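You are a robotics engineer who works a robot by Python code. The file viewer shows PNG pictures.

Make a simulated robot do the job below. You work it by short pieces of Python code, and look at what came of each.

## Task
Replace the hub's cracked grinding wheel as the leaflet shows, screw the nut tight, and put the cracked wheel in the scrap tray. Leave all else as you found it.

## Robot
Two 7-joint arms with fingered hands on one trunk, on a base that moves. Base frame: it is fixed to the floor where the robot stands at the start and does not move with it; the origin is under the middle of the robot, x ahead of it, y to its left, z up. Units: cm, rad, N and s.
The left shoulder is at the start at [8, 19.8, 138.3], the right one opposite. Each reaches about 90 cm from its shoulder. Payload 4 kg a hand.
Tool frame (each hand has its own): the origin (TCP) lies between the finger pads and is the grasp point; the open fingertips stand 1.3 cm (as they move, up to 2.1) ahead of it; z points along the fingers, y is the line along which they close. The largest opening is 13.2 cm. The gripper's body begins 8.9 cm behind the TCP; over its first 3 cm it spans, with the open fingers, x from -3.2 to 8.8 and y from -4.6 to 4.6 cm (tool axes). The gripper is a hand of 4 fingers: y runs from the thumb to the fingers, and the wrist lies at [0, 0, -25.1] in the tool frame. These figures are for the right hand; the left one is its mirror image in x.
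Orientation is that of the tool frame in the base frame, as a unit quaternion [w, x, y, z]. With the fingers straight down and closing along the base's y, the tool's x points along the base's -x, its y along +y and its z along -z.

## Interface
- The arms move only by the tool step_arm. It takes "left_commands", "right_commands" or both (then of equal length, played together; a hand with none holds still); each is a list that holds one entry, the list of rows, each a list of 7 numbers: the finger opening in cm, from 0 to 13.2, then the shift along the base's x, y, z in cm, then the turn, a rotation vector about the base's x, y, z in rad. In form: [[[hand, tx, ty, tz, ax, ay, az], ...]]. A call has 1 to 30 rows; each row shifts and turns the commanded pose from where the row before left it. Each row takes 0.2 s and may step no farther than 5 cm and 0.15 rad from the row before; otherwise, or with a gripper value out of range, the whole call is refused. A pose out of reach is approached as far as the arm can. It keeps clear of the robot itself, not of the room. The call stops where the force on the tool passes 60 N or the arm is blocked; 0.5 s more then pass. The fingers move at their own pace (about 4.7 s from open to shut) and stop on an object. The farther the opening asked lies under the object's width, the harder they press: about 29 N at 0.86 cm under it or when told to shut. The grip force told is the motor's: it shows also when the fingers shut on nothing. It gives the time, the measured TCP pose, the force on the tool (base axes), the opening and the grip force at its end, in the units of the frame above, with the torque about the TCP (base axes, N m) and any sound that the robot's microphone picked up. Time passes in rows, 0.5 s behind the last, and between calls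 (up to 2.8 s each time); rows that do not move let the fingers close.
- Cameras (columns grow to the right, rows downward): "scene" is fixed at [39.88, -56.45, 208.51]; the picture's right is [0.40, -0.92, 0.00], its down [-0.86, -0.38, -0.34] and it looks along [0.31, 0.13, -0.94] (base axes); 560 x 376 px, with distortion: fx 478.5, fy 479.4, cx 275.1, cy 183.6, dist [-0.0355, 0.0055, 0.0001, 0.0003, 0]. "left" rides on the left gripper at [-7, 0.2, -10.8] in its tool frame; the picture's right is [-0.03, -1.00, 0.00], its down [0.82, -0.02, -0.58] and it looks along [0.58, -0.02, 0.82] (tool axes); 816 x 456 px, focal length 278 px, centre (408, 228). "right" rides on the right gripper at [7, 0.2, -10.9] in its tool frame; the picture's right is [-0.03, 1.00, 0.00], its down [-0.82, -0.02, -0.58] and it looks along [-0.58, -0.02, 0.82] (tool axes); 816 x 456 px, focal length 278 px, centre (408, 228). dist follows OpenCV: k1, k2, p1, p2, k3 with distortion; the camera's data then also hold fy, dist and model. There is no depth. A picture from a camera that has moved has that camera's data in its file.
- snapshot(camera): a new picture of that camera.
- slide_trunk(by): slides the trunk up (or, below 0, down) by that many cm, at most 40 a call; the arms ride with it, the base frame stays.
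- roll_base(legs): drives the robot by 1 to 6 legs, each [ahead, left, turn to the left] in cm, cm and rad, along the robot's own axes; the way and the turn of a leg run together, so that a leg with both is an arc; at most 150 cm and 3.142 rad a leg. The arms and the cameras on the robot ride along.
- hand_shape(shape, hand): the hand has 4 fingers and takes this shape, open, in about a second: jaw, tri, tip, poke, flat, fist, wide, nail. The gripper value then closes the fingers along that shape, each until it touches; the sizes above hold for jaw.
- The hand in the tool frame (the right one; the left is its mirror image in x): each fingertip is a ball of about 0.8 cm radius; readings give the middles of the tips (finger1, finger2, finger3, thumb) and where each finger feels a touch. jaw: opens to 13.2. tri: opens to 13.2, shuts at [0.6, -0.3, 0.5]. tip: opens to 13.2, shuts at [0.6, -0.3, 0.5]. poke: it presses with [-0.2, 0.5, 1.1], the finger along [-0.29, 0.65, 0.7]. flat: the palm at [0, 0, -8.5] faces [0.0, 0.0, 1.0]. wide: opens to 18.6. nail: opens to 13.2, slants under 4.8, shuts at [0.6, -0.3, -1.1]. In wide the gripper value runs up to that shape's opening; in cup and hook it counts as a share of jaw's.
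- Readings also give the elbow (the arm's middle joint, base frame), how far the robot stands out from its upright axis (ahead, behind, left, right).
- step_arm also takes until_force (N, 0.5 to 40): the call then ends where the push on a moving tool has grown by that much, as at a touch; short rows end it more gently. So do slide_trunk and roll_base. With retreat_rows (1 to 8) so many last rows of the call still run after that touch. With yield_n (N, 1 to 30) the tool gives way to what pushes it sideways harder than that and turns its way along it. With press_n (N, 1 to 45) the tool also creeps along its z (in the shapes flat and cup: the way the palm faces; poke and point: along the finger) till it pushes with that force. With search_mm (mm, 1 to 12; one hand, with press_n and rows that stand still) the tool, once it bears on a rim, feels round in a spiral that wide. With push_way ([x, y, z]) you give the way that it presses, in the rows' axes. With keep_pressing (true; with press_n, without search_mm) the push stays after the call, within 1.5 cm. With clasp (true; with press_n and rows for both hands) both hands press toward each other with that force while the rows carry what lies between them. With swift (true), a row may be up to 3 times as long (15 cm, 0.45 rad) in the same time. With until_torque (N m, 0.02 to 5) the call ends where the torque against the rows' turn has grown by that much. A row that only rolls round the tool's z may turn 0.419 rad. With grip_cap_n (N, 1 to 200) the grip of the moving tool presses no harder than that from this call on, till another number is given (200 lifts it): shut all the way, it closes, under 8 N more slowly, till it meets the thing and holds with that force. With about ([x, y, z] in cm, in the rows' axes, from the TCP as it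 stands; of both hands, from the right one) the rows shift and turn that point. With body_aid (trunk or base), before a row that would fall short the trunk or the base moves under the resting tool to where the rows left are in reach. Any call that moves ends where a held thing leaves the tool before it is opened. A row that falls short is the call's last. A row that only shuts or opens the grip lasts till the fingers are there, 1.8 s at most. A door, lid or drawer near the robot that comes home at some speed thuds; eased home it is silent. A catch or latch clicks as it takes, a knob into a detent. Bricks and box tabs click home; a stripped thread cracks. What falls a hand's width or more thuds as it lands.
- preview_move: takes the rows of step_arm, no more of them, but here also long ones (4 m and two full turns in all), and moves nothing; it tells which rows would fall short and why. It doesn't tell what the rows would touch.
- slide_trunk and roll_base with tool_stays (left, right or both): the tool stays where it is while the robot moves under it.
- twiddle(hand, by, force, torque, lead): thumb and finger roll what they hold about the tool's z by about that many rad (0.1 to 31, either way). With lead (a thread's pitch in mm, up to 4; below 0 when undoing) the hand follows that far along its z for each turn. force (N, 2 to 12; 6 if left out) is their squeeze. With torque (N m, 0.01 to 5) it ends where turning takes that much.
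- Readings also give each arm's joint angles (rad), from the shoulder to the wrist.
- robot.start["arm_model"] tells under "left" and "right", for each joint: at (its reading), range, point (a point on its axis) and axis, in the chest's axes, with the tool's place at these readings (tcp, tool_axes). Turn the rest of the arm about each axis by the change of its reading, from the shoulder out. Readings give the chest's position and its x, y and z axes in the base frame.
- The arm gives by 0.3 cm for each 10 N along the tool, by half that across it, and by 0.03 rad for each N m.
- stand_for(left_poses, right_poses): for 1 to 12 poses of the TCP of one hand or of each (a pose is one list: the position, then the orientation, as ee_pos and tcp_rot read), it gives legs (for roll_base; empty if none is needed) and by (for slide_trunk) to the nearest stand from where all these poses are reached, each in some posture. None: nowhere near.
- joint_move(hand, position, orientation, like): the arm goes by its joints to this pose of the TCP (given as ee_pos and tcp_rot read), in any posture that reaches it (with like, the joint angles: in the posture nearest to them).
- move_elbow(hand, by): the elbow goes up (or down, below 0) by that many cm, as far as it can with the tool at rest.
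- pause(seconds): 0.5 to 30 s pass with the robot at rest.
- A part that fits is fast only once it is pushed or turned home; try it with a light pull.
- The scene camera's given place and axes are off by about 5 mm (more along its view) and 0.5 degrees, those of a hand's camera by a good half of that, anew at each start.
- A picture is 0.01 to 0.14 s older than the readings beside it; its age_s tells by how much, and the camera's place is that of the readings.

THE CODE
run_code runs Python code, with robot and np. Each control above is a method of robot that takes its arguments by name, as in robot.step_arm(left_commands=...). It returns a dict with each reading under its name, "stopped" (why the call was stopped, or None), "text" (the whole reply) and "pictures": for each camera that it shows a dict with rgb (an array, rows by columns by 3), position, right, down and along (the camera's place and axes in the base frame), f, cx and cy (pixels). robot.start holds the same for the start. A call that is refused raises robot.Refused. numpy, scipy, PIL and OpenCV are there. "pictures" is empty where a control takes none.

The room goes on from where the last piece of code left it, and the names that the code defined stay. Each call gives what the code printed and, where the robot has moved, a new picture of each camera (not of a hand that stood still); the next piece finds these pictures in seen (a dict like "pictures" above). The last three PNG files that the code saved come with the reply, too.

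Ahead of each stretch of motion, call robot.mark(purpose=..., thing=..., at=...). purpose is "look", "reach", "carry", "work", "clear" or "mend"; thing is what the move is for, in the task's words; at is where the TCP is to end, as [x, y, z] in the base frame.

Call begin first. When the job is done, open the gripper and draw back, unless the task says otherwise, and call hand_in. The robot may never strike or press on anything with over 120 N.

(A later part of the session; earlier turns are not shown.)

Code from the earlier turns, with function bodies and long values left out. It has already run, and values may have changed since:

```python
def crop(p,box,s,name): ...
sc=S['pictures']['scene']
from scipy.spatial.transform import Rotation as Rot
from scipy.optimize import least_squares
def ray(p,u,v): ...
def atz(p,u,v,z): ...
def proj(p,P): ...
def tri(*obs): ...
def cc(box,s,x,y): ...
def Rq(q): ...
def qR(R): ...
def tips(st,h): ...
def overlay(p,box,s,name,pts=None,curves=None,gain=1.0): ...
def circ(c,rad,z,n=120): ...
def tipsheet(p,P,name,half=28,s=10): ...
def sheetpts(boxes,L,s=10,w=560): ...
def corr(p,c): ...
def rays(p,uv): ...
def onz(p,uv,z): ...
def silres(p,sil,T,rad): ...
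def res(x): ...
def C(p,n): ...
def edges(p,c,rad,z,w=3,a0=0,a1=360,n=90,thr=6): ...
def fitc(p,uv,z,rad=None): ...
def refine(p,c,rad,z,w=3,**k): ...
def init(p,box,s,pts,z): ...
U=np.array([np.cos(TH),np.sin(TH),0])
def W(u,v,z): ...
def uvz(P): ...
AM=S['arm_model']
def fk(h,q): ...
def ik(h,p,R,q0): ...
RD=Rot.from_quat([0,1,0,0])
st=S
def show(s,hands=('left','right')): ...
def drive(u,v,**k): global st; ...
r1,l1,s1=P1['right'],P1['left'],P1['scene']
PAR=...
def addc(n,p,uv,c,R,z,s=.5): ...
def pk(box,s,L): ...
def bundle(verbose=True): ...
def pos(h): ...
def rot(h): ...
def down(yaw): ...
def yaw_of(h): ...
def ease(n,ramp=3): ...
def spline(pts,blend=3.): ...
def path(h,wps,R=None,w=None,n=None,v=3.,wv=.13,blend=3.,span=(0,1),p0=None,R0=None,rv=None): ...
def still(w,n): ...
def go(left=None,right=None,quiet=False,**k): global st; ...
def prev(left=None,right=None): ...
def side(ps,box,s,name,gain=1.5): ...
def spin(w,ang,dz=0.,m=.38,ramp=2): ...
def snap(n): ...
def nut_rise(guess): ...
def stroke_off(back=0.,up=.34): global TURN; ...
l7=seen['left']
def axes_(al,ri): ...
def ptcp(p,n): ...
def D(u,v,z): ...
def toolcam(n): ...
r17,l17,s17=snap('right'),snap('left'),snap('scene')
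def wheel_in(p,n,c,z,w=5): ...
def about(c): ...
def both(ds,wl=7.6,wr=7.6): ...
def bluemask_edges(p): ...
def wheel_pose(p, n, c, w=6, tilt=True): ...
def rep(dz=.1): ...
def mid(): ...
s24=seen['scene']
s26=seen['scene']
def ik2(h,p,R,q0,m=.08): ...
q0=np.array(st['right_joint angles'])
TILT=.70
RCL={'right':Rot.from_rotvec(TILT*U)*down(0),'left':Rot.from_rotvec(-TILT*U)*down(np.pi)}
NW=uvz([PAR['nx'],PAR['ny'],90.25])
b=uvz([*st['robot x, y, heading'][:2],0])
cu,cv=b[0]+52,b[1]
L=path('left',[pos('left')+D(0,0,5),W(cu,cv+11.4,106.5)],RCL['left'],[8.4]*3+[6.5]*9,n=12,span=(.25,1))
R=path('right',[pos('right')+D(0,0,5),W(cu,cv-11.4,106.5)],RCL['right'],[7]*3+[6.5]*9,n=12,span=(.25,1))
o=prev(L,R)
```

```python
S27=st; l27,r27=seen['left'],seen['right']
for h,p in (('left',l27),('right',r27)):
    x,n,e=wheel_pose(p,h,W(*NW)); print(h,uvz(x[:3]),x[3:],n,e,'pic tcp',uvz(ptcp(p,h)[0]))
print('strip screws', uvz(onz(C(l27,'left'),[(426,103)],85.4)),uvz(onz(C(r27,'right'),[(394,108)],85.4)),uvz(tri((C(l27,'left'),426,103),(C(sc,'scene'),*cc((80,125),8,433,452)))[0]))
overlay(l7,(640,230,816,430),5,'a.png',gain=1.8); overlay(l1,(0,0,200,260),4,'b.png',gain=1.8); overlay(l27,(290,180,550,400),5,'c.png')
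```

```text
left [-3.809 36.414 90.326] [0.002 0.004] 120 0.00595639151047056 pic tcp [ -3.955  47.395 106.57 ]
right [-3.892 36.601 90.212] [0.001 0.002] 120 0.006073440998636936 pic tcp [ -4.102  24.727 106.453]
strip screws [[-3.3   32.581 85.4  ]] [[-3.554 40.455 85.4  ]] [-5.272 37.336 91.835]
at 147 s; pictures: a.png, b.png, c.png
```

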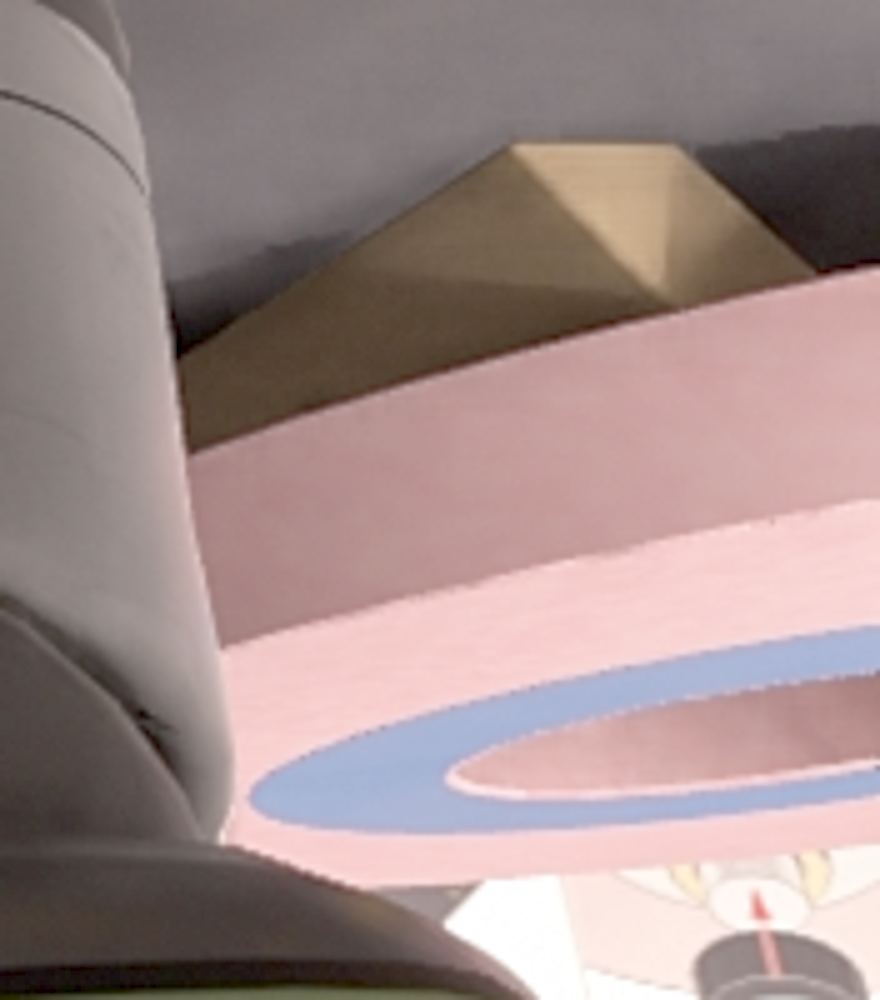

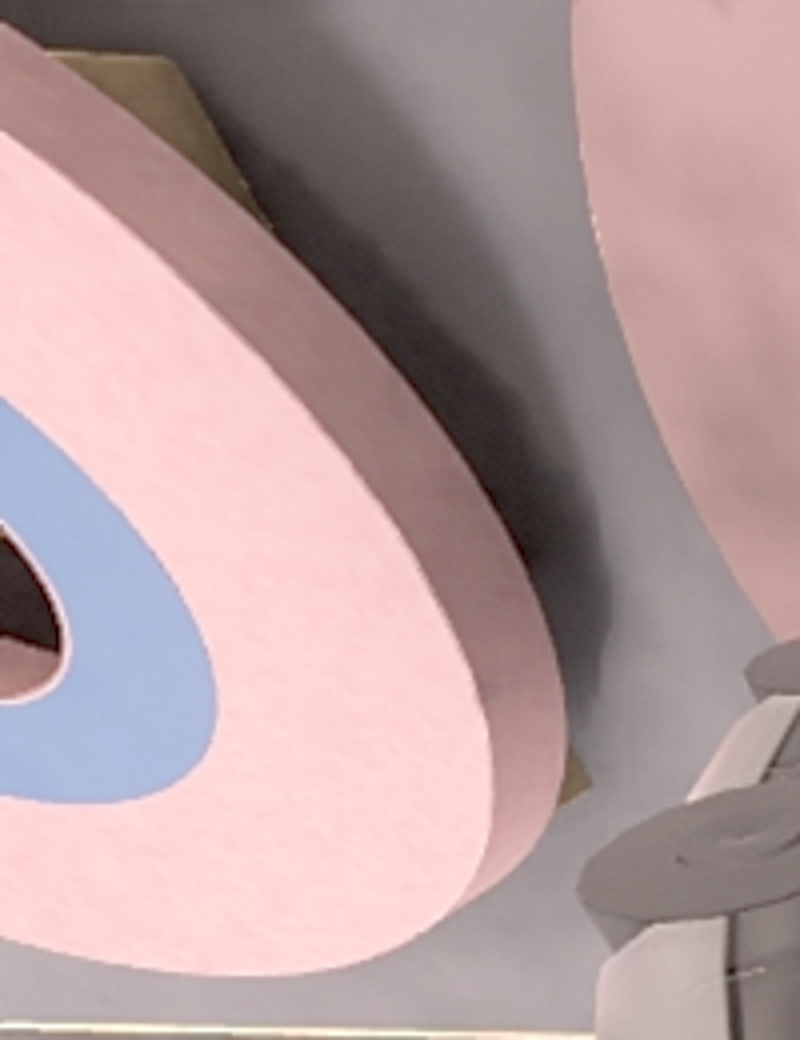

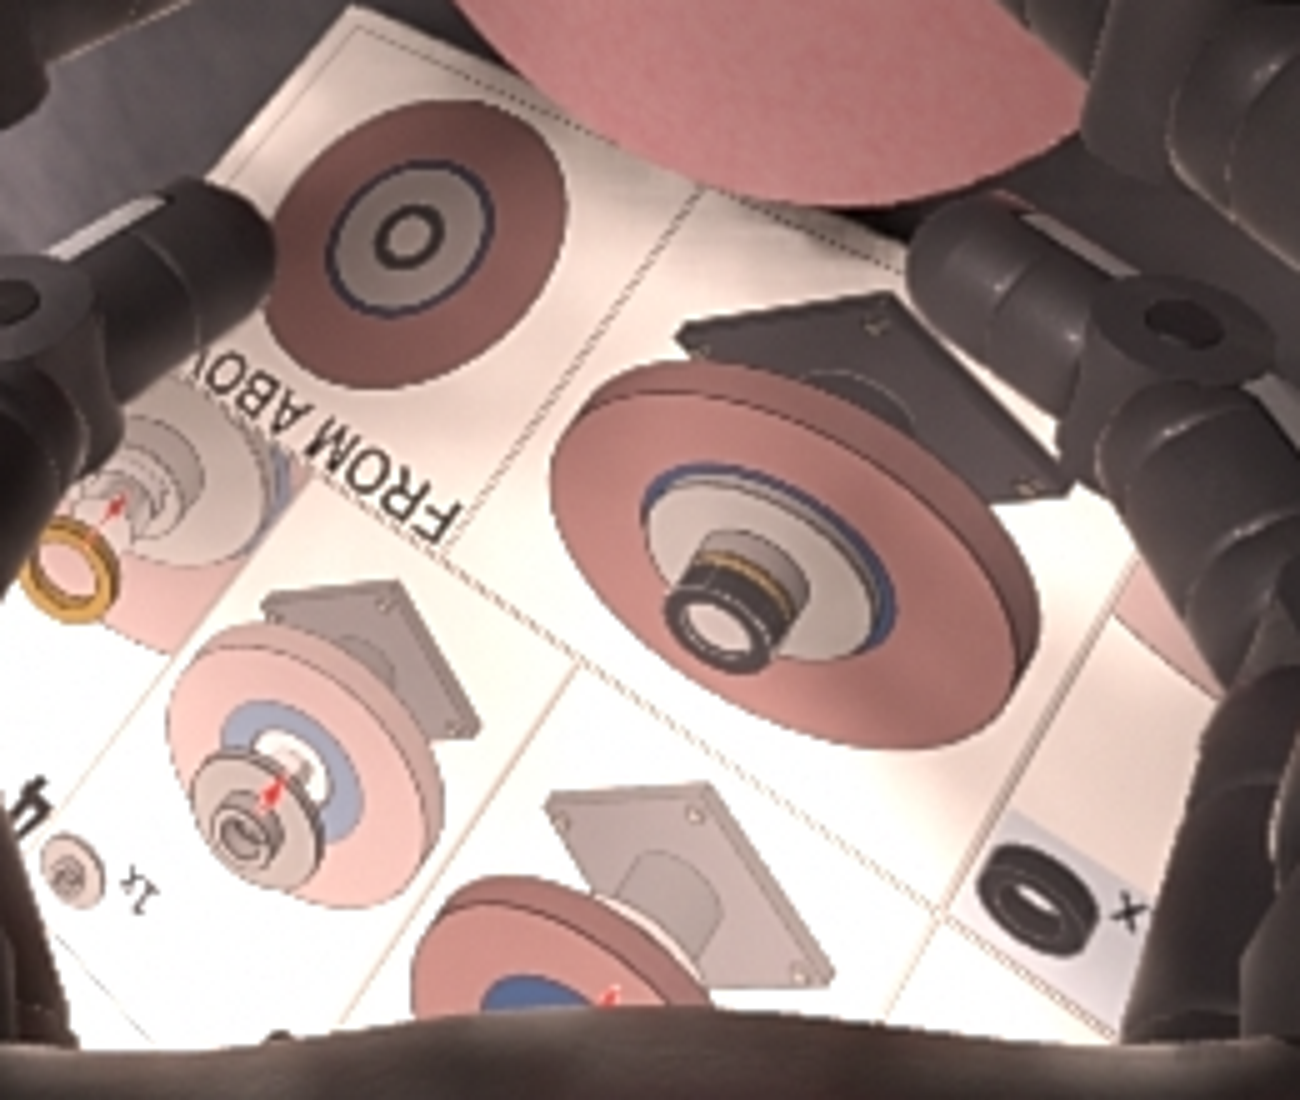

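```python
NW=np.array([-3.87,36.5,90.27])
robot.mark(purpose='reach',thing='new wheel',at=W(NW[0],NW[1]-9,89.45).tolist())
st=robot.slide_trunk(by=-13); show(st)
for h in ('left','right'):
    p=snap(h); x,n,e=wheel_pose(p,h,W(*NW)); print(h,uvz(x[:3]),x[3:],n,e,'pic tcp',uvz(ptcp(p,h)[0]),(rot(h)*RCL[h].inv()).as_rotvec())
L=path('left',[W(NW[0],NW[1]+11.4,92.5),W(NW[0],NW[1]+11.2,89.45),W(NW[0],NW[1]+9,89.45)],RCL['left'],6.5,n=12,blend=.8,span=(0,.4)); R=path('right',[W(NW[0],NW[1]-11.4,92.5),W(NW[0],NW[1]-11.2,89.45),W(NW[0],NW[1]-9,89.45)],RCL['right'],6.5,n=12,blend=.8,span=(0,.4))
o=prev(L,R)
```

```text
t 148.6 stopped: None base [15.38, -16.83, 0.237] chest z 125.31
  left uvz [-4.04 47.43 93.4 ] F [-0.1, 0.1, -0.1] M [0.01, -0.01, 0.02] w 6.45 g 0.0 q [0.168, -0.021, 0.998, 1.066, 2.738, 2.747, 0.581]
  right uvz [-4.04 24.93 93.62] F [0.5, 0.4, 0.0] M [-0.05, -0.01, 0.0] w 6.41 g 0.1 q [0.185, -0.044, 1.056, 1.014, 2.742, 2.74, 0.564]
left [-3.919 36.412 90.327] [0.004 0.003] 105 0.0042654851049626075 pic tcp [-4.106 47.526 93.519] [-0.001 -0.     0.003]
right [-3.897 36.622 90.251] [-0.001  0.003] 108 0.007218853150700255 pic tcp [-4.087 24.893 93.48 ] [ 0.001 -0.001  0.   ]
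every row is in reach
left fingertips at the last pose, as now bent (base frame): [[63.4, 0.4, 91.6], [66.9, 1.2, 91.6], [65.5, 7.2, 86.5], [62.0, 6.4, 86.5]]
right fingertips at the last pose, as now bent (base frame): [[66.0, -10.7, 91.4], [69.5, -9.9, 91.4], [70.9, -15.8, 86.3], [67.3, -16.7, 86.3]]
at 149 s; pictures: scene, right, left
```

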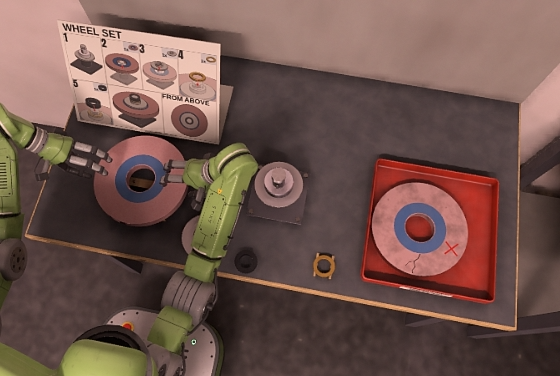

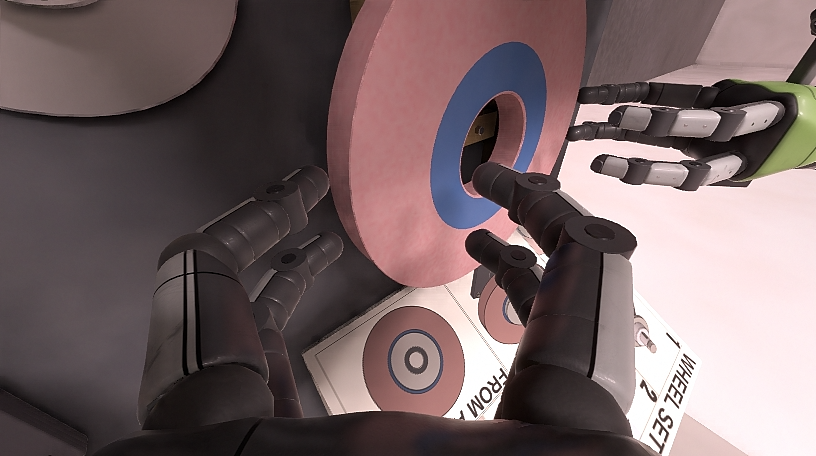

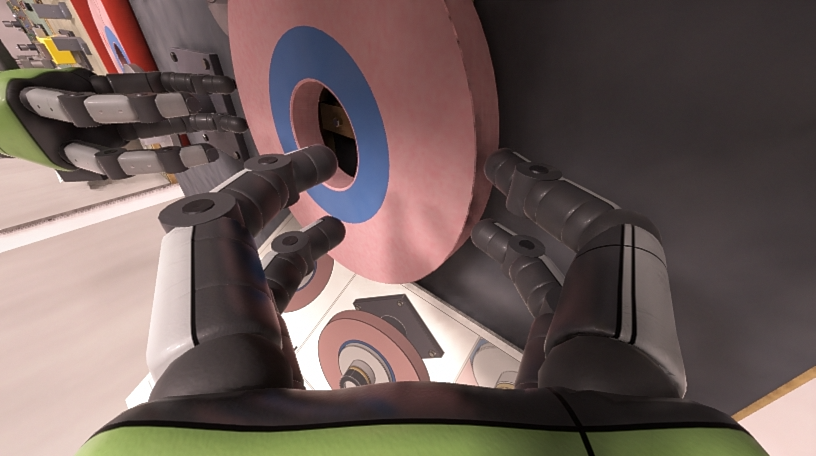

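```python
go(L,R,until_force=8)
o=rep(.8)
for h in ('left','right'): print(uvz(tips(st,h)))
```

```text
t 151.7 stopped: None base [15.38, -16.83, 0.237] chest z 124.77
  left uvz [-3.88 45.6  89.45] F [-0.2, 0.3, -0.1] M [-0.01, -0.05, 0.0] w 6.45 g 0.1 q [0.124, -0.023, 0.906, 1.094, 2.876, 2.553, 0.726]
  right uvz [-3.9  27.42 89.16] F [-0.6, -0.1, -0.1] M [0.02, -0.02, 0.01] w 6.41 g 0.1 q [0.126, -0.014, 0.867, 1.131, 2.866, 2.569, 0.717]
  * left joints allow a turn about the tool's z of : [3.665, -2.269]
  * right joints allow a turn about the tool's z of : [2.269, -3.665]
left F uvz [-0.1  0.3 -0.1] tips [[-1.78, 3.96, 0.53], [1.82, 3.97, 0.48], [1.83, -4.0, 0.59], [-1.8, -4.01, 0.48]] 
   wheel [-3.948 36.417 90.383] tilt [0.003 0.003] 90 0.005 rel tcp [-0.015 -9.187  0.852]
right F uvz [-0.6  0.  -0.1] tips [[1.8, 4.06, 0.52], [-1.81, 4.05, 0.44], [-1.81, -3.95, 0.49], [1.9, -4.09, 0.5]] 
   wheel [-3.874 36.491 90.234] tilt [-0.     0.001] 92 0.005 rel tcp [0.069 9.171 1.062]
[[-5.647 42.231 91.598]
 [-2.047 42.266 91.644]
 [-2.052 48.286 86.42 ]
 [-5.682 48.355 86.497]]
[[-5.711 30.861 91.371]
 [-2.101 30.809 91.431]
 [-2.082 24.716 86.246]
 [-5.791 24.608 86.144]]
at 152 s; pictures: scene, right, left
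```

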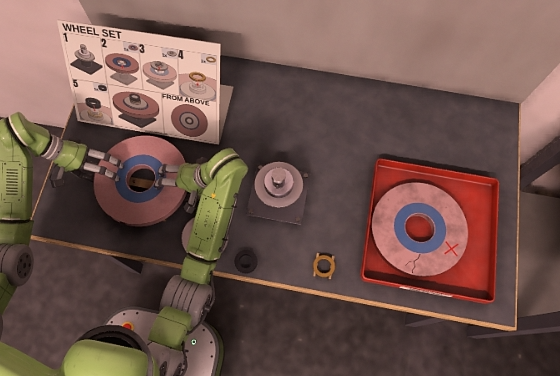

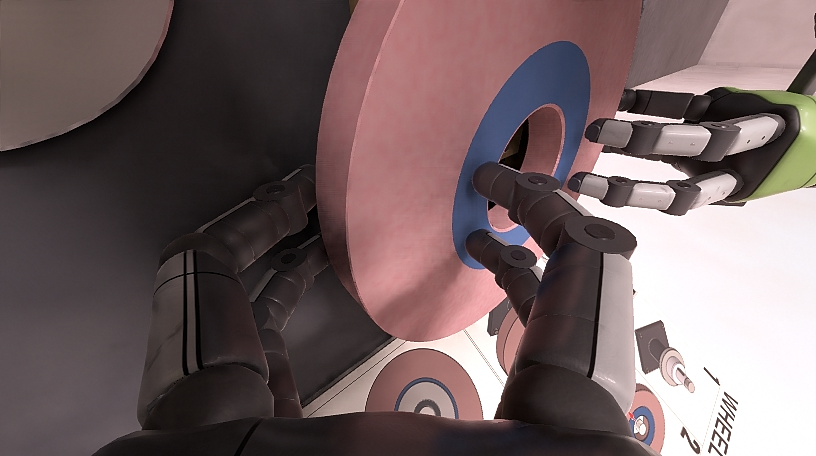

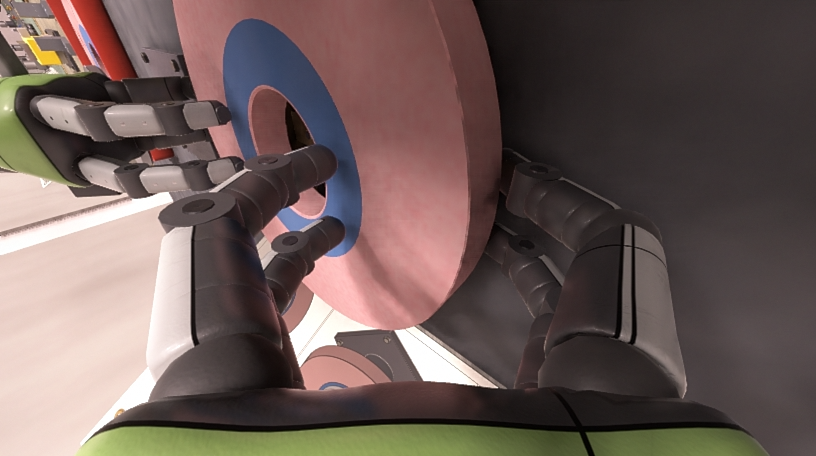

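```python
S28=st; o28=o
L=path('left',[pos('left')+D(0,-.45,-.05)],None,6.5,n=2)+still(3,3); R=path('right',[pos('right')+D(0.05,.45,.15)],None,6.5,n=2)+still(3,3)
go(L,R,grip_cap_n=14)
o=rep(.9)
for h in ('left','right'): print(uvz(tips(st,h)))
```

```text
t 154.3 stopped: None base [15.38, -16.83, 0.236] chest z 124.7
  left uvz [-3.82 45.18 89.27] F [0.4, -2.6, 0.9] M [-1.24, -0.31, -0.15] w 5.14 g 14.4 q [0.131, -0.009, 0.862, 1.119, 2.911, 2.543, 0.738]
  right uvz [-3.91 27.76 89.4 ] F [-1.7, -0.9, 2.5] M [1.29, 0.32, 0.18] w 5.13 g 14.3 q [0.131, -0.005, 0.848, 1.134, 2.908, 2.553, 0.735]
  * left_mean force : [-0.74, -0.49, 0.77]
  * left_touch : [[-1.8, 2.92, 1.23], [1.85, 3.02, 1.45], [1.83, -3.33, -0.86], [-1.82, -3.63, -1.2]]
  * right_mean force : [0.1, -0.77, 0.23]
  * right_touch : [[1.91, 2.94, 1.43], [-1.9, 2.91, 1.33], [-1.84, -3.34, -0.86], [1.74, -3.64, -1.21]]
  * left joints allow a turn about the tool's z of : [3.665, -2.269]
  * right joints allow a turn about the tool's z of : [2.269, -3.665]
left F uvz [-0.2 -2.6  0.9] tips [[-1.77, 3.08, 0.49], [1.77, 3.11, 0.49], [1.84, -2.71, 0.37], [-1.75, -3.61, 0.46]] 
   wheel [-3.971 36.382 90.378] tilt [0.003 0.003] 70 0.006 rel tcp [ 0.036 -8.945  0.988]
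right F uvz [-1.9 -0.5  2.5] tips [[1.8, 2.97, 0.46], [-1.82, 3.01, 0.49], [-1.83, -2.81, 0.39], [1.98, -3.71, 0.49]] 
   wheel [-3.841 36.588 90.387] tilt [0.002 0.002] 66 0.006 rel tcp [0.057 8.901 0.912]
[[-5.57  42.536 90.944]
 [-2.03  42.544 90.969]
 [-1.993 46.979 87.199]
 [-5.587 47.562 86.528]]
[[-5.718 30.282 91.034]
 [-2.098 30.338 91.04 ]
 [-2.08  25.93  87.238]
 [-5.889 25.319 86.563]]
at 154 s; pictures: scene, right, left
```

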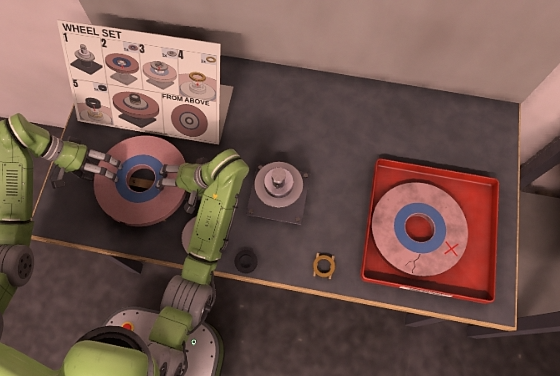

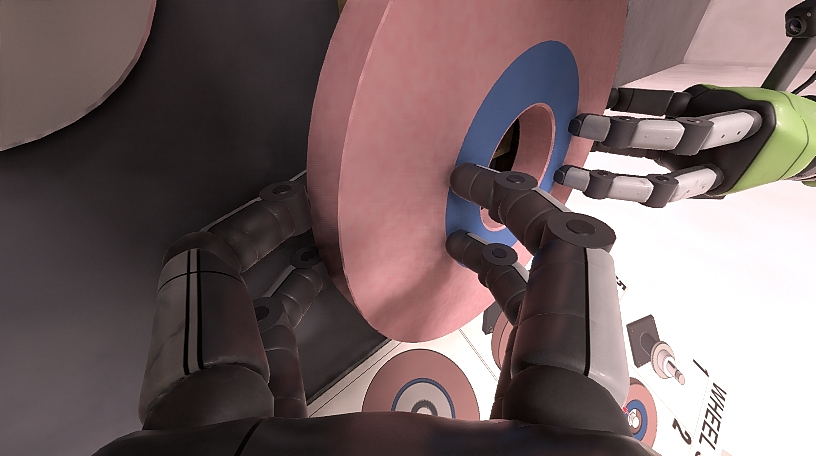

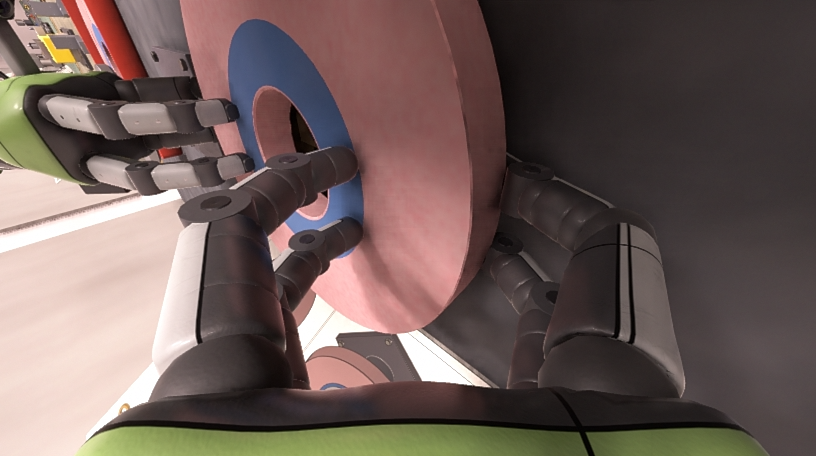

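```python
S29=st; o29=o
robot.mark(purpose='carry',thing='new wheel',at=W(0,-8.8,105).tolist())
L=path('left',[pos('left')+D(0,-.45,.8),pos('left')+D(0,-.45,3.5)],None,3,n=8); R=path('right',[pos('right')+D(0,.45,.8),pos('right')+D(0,.45,3.5)],None,3,n=8)
go(L,R)
o=rep(.8)
```

```text
t 156.2 stopped: None base [15.38, -16.83, 0.237] chest z 124.59
  left uvz [-3.9  45.12 92.49] F [-2.5, 14.5, -12.0] M [-1.09, -0.25, -0.02] w 5.47 g 13.5 q [0.127, -0.016, 0.944, 1.119, 2.847, 2.656, 0.707]
  right uvz [-3.89 28.05 92.56] F [2.5, -14.7, -12.4] M [1.18, 0.24, 0.21] w 5.51 g 14.1 q [0.126, -0.007, 0.925, 1.131, 2.845, 2.662, 0.703]
  * left_touch : [[-1.69, 2.27, 1.18], [1.99, 2.35, 1.3], [1.76, -3.89, -1.03], [-1.82, -4.15, -1.28]]
  * right_touch : [[1.73, 2.4, 1.11], [-1.96, 2.52, 1.3], [-1.89, -3.8, -0.96], [1.85, -4.08, -1.18]]
  * left joints allow a turn about the tool's z of : [3.665, -2.269]
  * right joints allow a turn about the tool's z of : [2.269, -3.665]
left F uvz [  0.9  14.7 -12. ] tips [[-1.85, 2.51, 0.26], [1.85, 2.53, 0.36], [1.82, -3.19, 0.39], [-1.97, -4.12, 0.52]] 
   wheel [-3.833 36.416 93.21 ] tilt [ 0.006 -0.001] 66 0.004 rel tcp [ 0.065 -8.613  0.623]
right F uvz [ -0.9 -14.9 -12.4] tips [[1.81, 2.48, 0.31], [-1.79, 2.55, 0.41], [-1.84, -3.17, 0.34], [1.98, -4.14, 0.56]] 
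   wheel [-3.763 36.679 93.247] tilt [ 0.004 -0.003] 68 0.005 rel tcp [0.009 8.541 0.71 ]
at 156 s; pictures: scene, right, left
```

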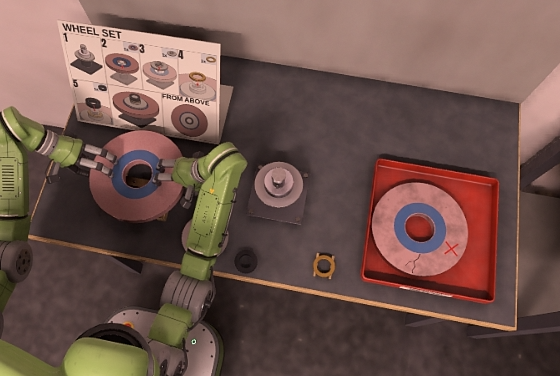

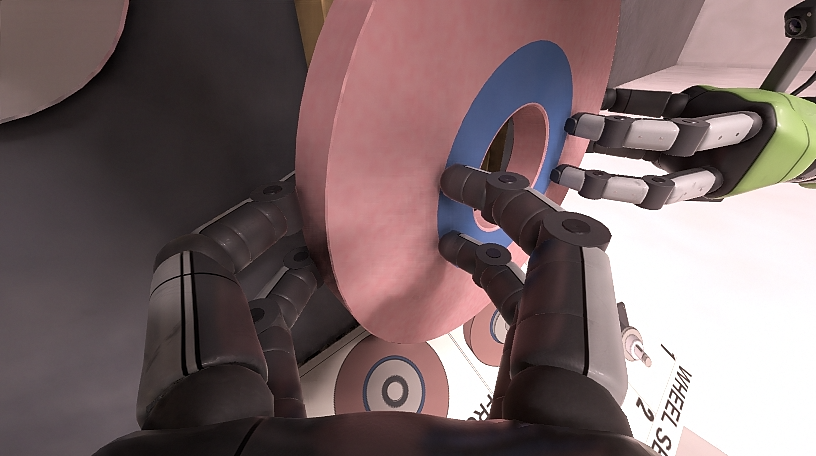

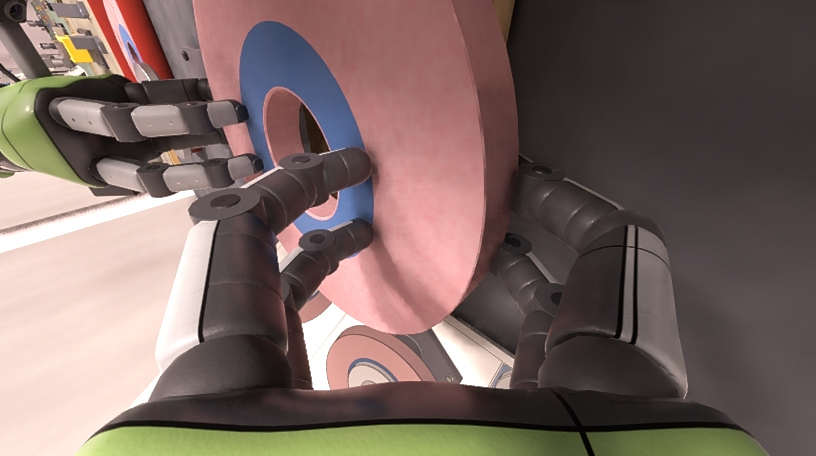

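```python
S30=st
st=robot.slide_trunk(by=14); show(st)
if not st['stopped'] and min(tips(st,h)[:,2].min() for h in ('left','right'))>102.8:
    b=uvz([*st['robot x, y, heading'][:2],0]); drive(b[0]+3.88,b[1]-36.58); show(st)
o=rep(.7)
```

```text
t 163.8 stopped: None base [15.38, -16.83, 0.237] chest z 136.19
  left uvz [ -3.72  45.12 104.51] F [-3.3, 16.1, -12.9] M [-1.18, -0.3, -0.04] w 5.48 g 14.2 q [0.129, -0.01, 0.949, 1.122, 2.834, 2.681, 0.696]
  right uvz [ -3.88  28.06 104.53] F [3.9, -16.8, -11.4] M [1.19, 0.27, 0.18] w 5.5 g 14.0 q [0.124, -0.003, 0.934, 1.133, 2.827, 2.686, 0.695]
  * left_touch : [[-1.7, 2.28, 1.18], [2.03, 2.45, 1.31], [1.72, -3.9, -0.95], [-1.83, -4.1, -1.17]]
  * right_touch : [[1.65, 2.34, 1.19], [-2.05, 2.4, 1.23], [-1.78, -3.77, -0.94], [1.86, -4.09, -1.23]]
  * right hand out of reach, approached as far as the arm can : row 1
left F uvz [  0.5  16.4 -12.9] tips [[-1.83, 2.37, 0.24], [1.85, 2.53, 0.36], [1.82, -3.19, 0.39], [-1.97, -4.12, 0.52]] 
   wheel [ -3.783  36.492 105.298] tilt [ 0.004 -0.003] 66 0.005 rel tcp [ 0.075 -8.612  0.623]
right F uvz [ -0.  -17.2 -11.4] tips [[1.81, 2.48, 0.31], [-1.83, 2.52, 0.27], [-1.84, -3.17, 0.34], [1.98, -4.14, 0.56]] 
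   wheel [ -3.695  36.695 105.215] tilt [ 0.002 -0.004] 68 0.006 rel tcp [-0.006  8.532  0.689]
at 164 s; pictures: scene, right, left
```

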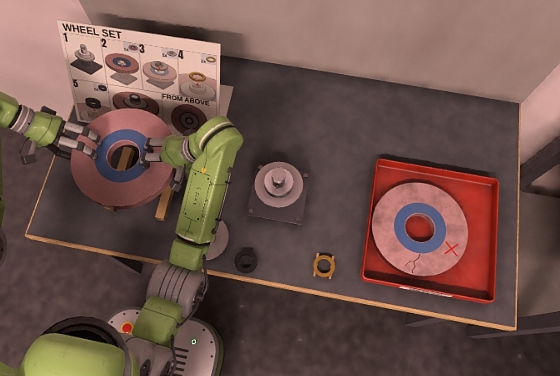

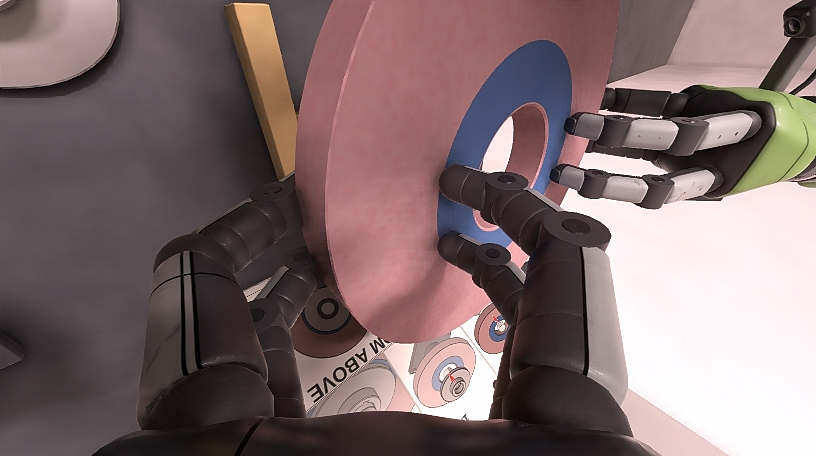

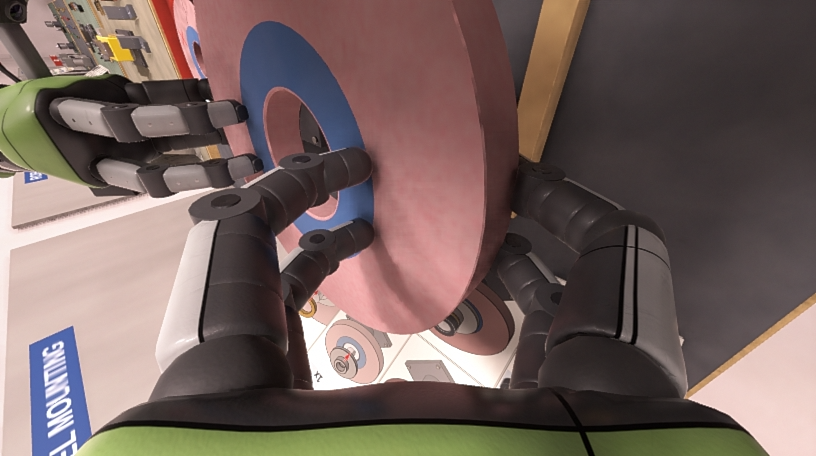

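```python
print(st['text'][-700:])
L=path('left',[pos('left')+D(0,0,2.3)],None,3,n=4); R=path('right',[pos('right')+D(0,0,2.3)],None,3,n=4)
o=prev(L,R)
if o['text'].startswith('every row'):
    go(L,R)
    if not st['stopped'] and min(tips(st,h)[:,2].min() for h in ('left','right'))>102.8:
        b=uvz([*st['robot x, y, heading'][:2],0]); drive(b[0]+3.82,b[1]-36.6); show(st)
    o=rep(.7)
```

```text
nt: [1.19, 0.27, 0.18]
right_width: 5.5
right_grip_force: 14.0
right_shape: jaw
right_fingertips: [[1.81, 2.48, 0.31], [-1.83, 2.52, 0.27], [-1.84, -3.17, 0.34], [1.98, -4.14, 0.56]]
right_touch: [[1.65, 2.34, 1.19], [-2.05, 2.4, 1.23], [-1.78, -3.77, -0.94], [1.86, -4.09, -1.23]]
right_joint angles: [0.124, -0.003, 0.934, 1.133, 2.827, 2.686, 0.695]
right_elbow: [43.46, -32.53, 112.46]
right hand out of reach, approached as far as the arm can: row 1
trunk travel left (down, up): [-77.1, 6.9]
robot x, y, heading: [15.38, -16.83, 0.237]
stands out: [58.5, 27.5, 31.3, 31.1]
chest position: [16.2, -16.59, 136.19]
chest axes: [[0.973, 0.231, -0.0048], [-0.231, 0.973, 0.0], [0.0046, 0.0011, 1.0]]
every row is in reach
left fingertips at the last pose, as now bent (base frame): [[63.3, 0.9, 108.6], [66.8, 1.6, 108.6], [65.8, 5.8, 105.0], [62.1, 5.6, 104.3]]
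right fingertips at the last pose, as now bent (base frame): [[66.1, -11.0, 108.7], [69.6, -10.2, 108.7], [70.6, -14.4, 104.9], [67.2, -15.9, 104.3]]
t 164.9 stopped: None base [15.38, -16.83, 0.237] chest z 136.15
  left uvz [ -3.87  45.06 106.98] F [-1.7, 14.6, -13.0] M [-1.14, -0.31, -0.02] w 5.47 g 14.1 q [0.129, -0.009, 1.016, 1.098, 2.773, 2.766, 0.656]
  right uvz [ -3.67  28.07 106.84] F [3.4, -15.4, -11.5] M [1.2, 0.24, 0.15] w 5.5 g 13.8 q [0.124, 0.0, 1.004, 1.103, 2.765, 2.775, 0.649]
  * left_touch : [[-1.68, 2.33, 1.25], [1.95, 2.44, 1.27], [1.85, -3.91, -1.04], [-1.83, -4.14, -1.18]]
  * right_touch : [[1.71, 2.48, 1.27], [-1.98, 2.41, 1.17], [-1.76, -3.86, -1.02], [1.81, -4.08, -1.21]]
  * left joints allow a turn about the tool's z of : [3.665, -2.269]
  * right joints allow a turn about the tool's z of : [2.269, -3.665]
t 167.6 stopped: None base [27.52, -50.95, 0.233] chest z 136.08
  left uvz [ -0.2    9.18 106.85] F [-3.2, 15.6, -11.7] M [-1.26, -0.31, -0.06] w 5.48 g 14.0 q [0.129, -0.01, 1.018, 1.096, 2.772, 2.77, 0.653]
  right uvz [  0.    -7.75 106.8 ] F [2.8, -14.4, -12.6] M [1.1, 0.27, 0.12] w 5.48 g 13.5 q [0.124, -0.003, 1.004, 1.107, 2.765, 2.775, 0.651]
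  * left_touch : [[-1.62, 2.29, 1.22], [2.07, 2.38, 1.31], [1.84, -3.94, -0.99], [-1.77, -4.18, -1.18]]
  * right_touch : [[1.7, 2.43, 1.21], [-2.0, 2.34, 1.2], [-1.86, -3.81, -1.02], [1.84, -4.14, -1.16]]
left F uvz [  0.4  15.9 -11.7] tips [[-1.83, 2.37, 0.24], [1.85, 2.53, 0.36], [1.82, -3.19, 0.39], [-1.97, -4.12, 0.52]] 
   wheel [  0.035   0.5   107.668] tilt [-0.    -0.003] 66 0.006 rel tcp [ 0.075 -8.627  0.657]
right F uvz [ -0.6 -14.7 -12.6] tips [[1.81, 2.48, 0.31], [-1.83, 2.52, 0.27], [-1.84, -3.17, 0.34], [1.98, -4.14, 0.56]] 
   wheel [ -0.062   0.839 107.562] tilt [-0.001 -0.005] 67 0.006 rel tcp [-0.008  8.549  0.652]
at 168 s; pictures: scene, right, left
```

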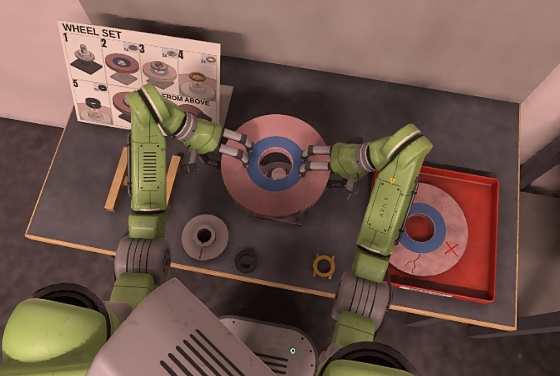

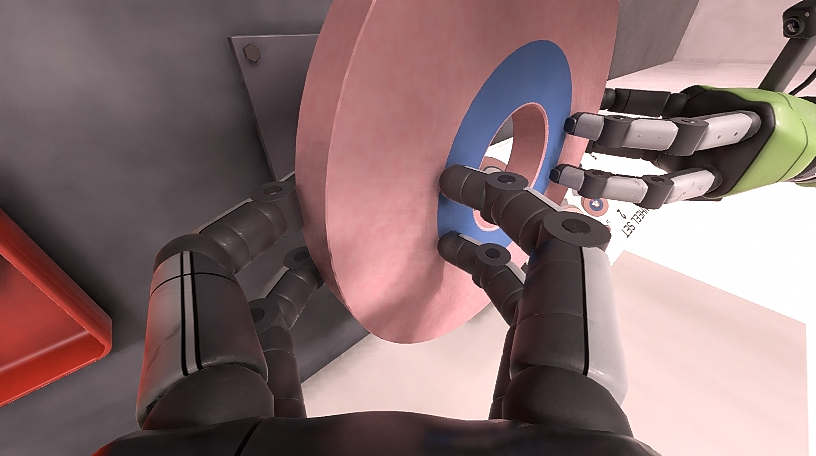

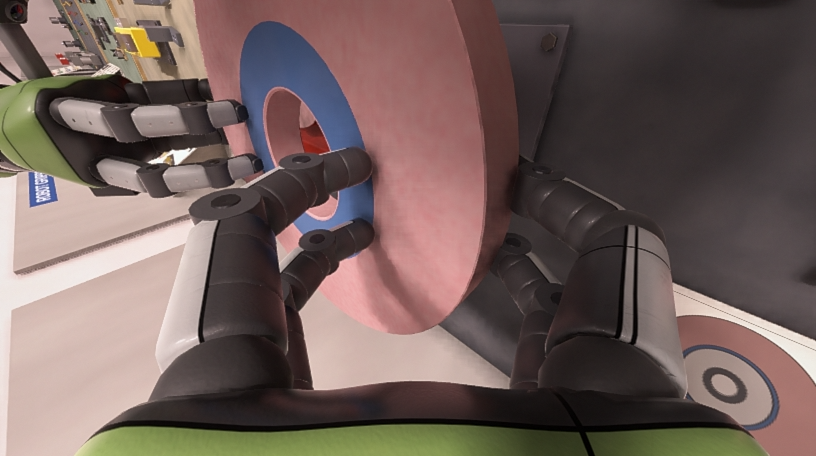

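```python
S31=st
robot.mark(purpose='carry',thing='new wheel',at=W(0.08,-8.55,95.4).tolist())
st=robot.slide_trunk(by=-7.8,until_force=10); show(st)
o=rep(.7)
```

```text
t 173.2 stopped: None base [27.53, -50.98, 0.233] chest z 128.55
  left uvz [-0.06  8.88 99.12] F [-3.5, 15.4, -12.5] M [-1.19, -0.29, -0.09] w 5.48 g 13.8 q [0.129, 0.0, 0.993, 1.112, 2.768, 2.773, 0.649]
  right uvz [-0.18 -8.14 99.15] F [3.3, -15.3, -12.5] M [1.22, 0.27, 0.08] w 5.51 g 14.3 q [0.126, 0.005, 0.977, 1.127, 2.765, 2.777, 0.651]
  * left_touch : [[-1.72, 2.28, 1.22], [1.99, 2.44, 1.34], [1.8, -3.91, -1.02], [-1.71, -4.09, -1.2]]
  * right_touch : [[1.58, 2.29, 1.22], [-2.05, 2.38, 1.22], [-1.8, -3.78, -0.96], [1.81, -4.07, -1.26]]
left F uvz [  0.1  15.8 -12.5] tips [[-1.83, 2.37, 0.24], [1.85, 2.53, 0.36], [1.82, -3.19, 0.39], [-1.97, -4.12, 0.52]] 
   wheel [-0.06   0.269 99.754] tilt [ 0.004 -0.002] 66 0.005 rel tcp [ 0.048 -8.622  0.62 ]
right F uvz [ -0.3 -15.6 -12.5] tips [[1.81, 2.48, 0.31], [-1.83, 2.52, 0.27], [-1.84, -3.17, 0.34], [1.98, -4.14, 0.56]] 
   wheel [-0.016  0.377 99.834] tilt [ 0.001 -0.003] 67 0.005 rel tcp [0.009 8.538 0.672]
at 173 s; pictures: scene, right, left
```

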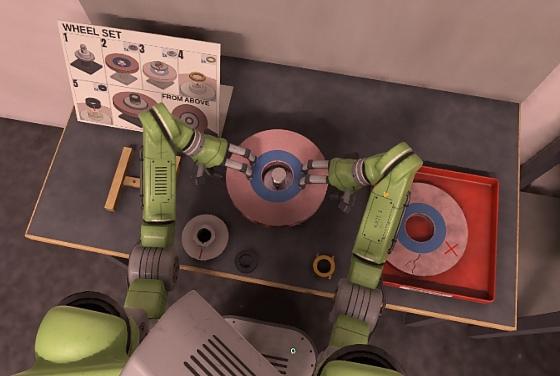

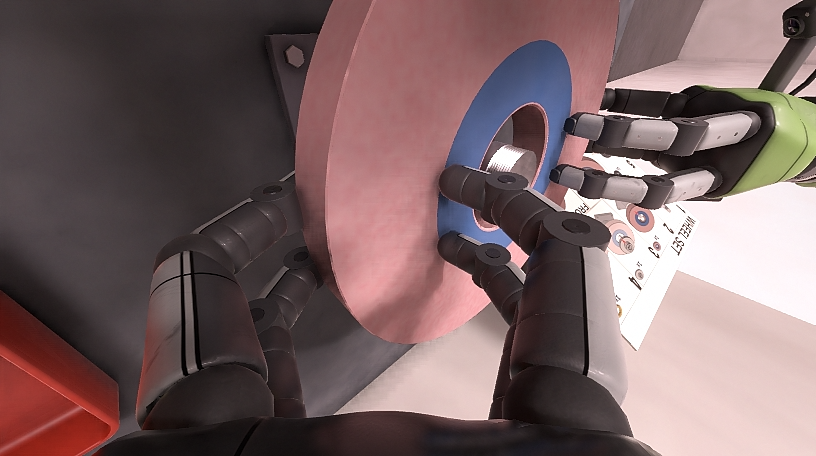

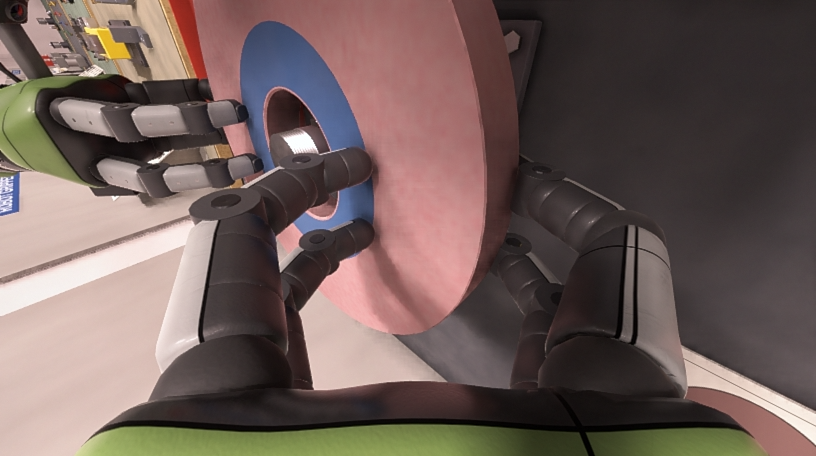

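```python
S32=st; o32=o; s32=seen['scene']
for h,box,nm in (('left',(255,105,345,175),'a.png'),('right',(465,120,555,190),'b.png')):
    p,x=o[h]; overlay(C(p,h),box,13,nm,None,[circ(x[:2],1.77,100.62,60)],gain=1.5)
q=C(s32,'scene'); xb,e,uv=refine(q,W(0,.3,0),6.81,99.8,2); xs,e2,uv=refine(C(s24,'scene'),W(0,0,0),1.77,100.62,1.5,a0=-100,a1=130); xw,e3,uv=refine(q,W(0,.3,0),12.5,99.8,1.5,a0=-70,a1=90)
print('blot',uvz([*xb[:2],0]),xb[2],'spindle',uvz([*xs[:2],0]),xs[2],'rim',uvz([*xw[:2],0]),xw[2])
xb0,e,uv=refine(C(s17,'scene'),W(0,0,0),6.81,96.1,2); print('old blot',uvz([*xb0[:2],0]),xb0[2])
overlay(q,(240,140,320,220),12,'c.png',None,[circ(xb[:2],1.77,100.62,40),circ(xb[:2],6.81,99.8,80)])
```

```text
blot [-0.158  0.376  0.   ] 6.78388234651919 spindle [-0.011 -0.018  0.   ] 1.7480584048896732 rim [-0.124  0.378  0.   ] 12.460584853495451
old blot [-0.017 -0.003  0.   ] 6.772690609275563
at 173 s; pictures: a.png, b.png, c.png
```

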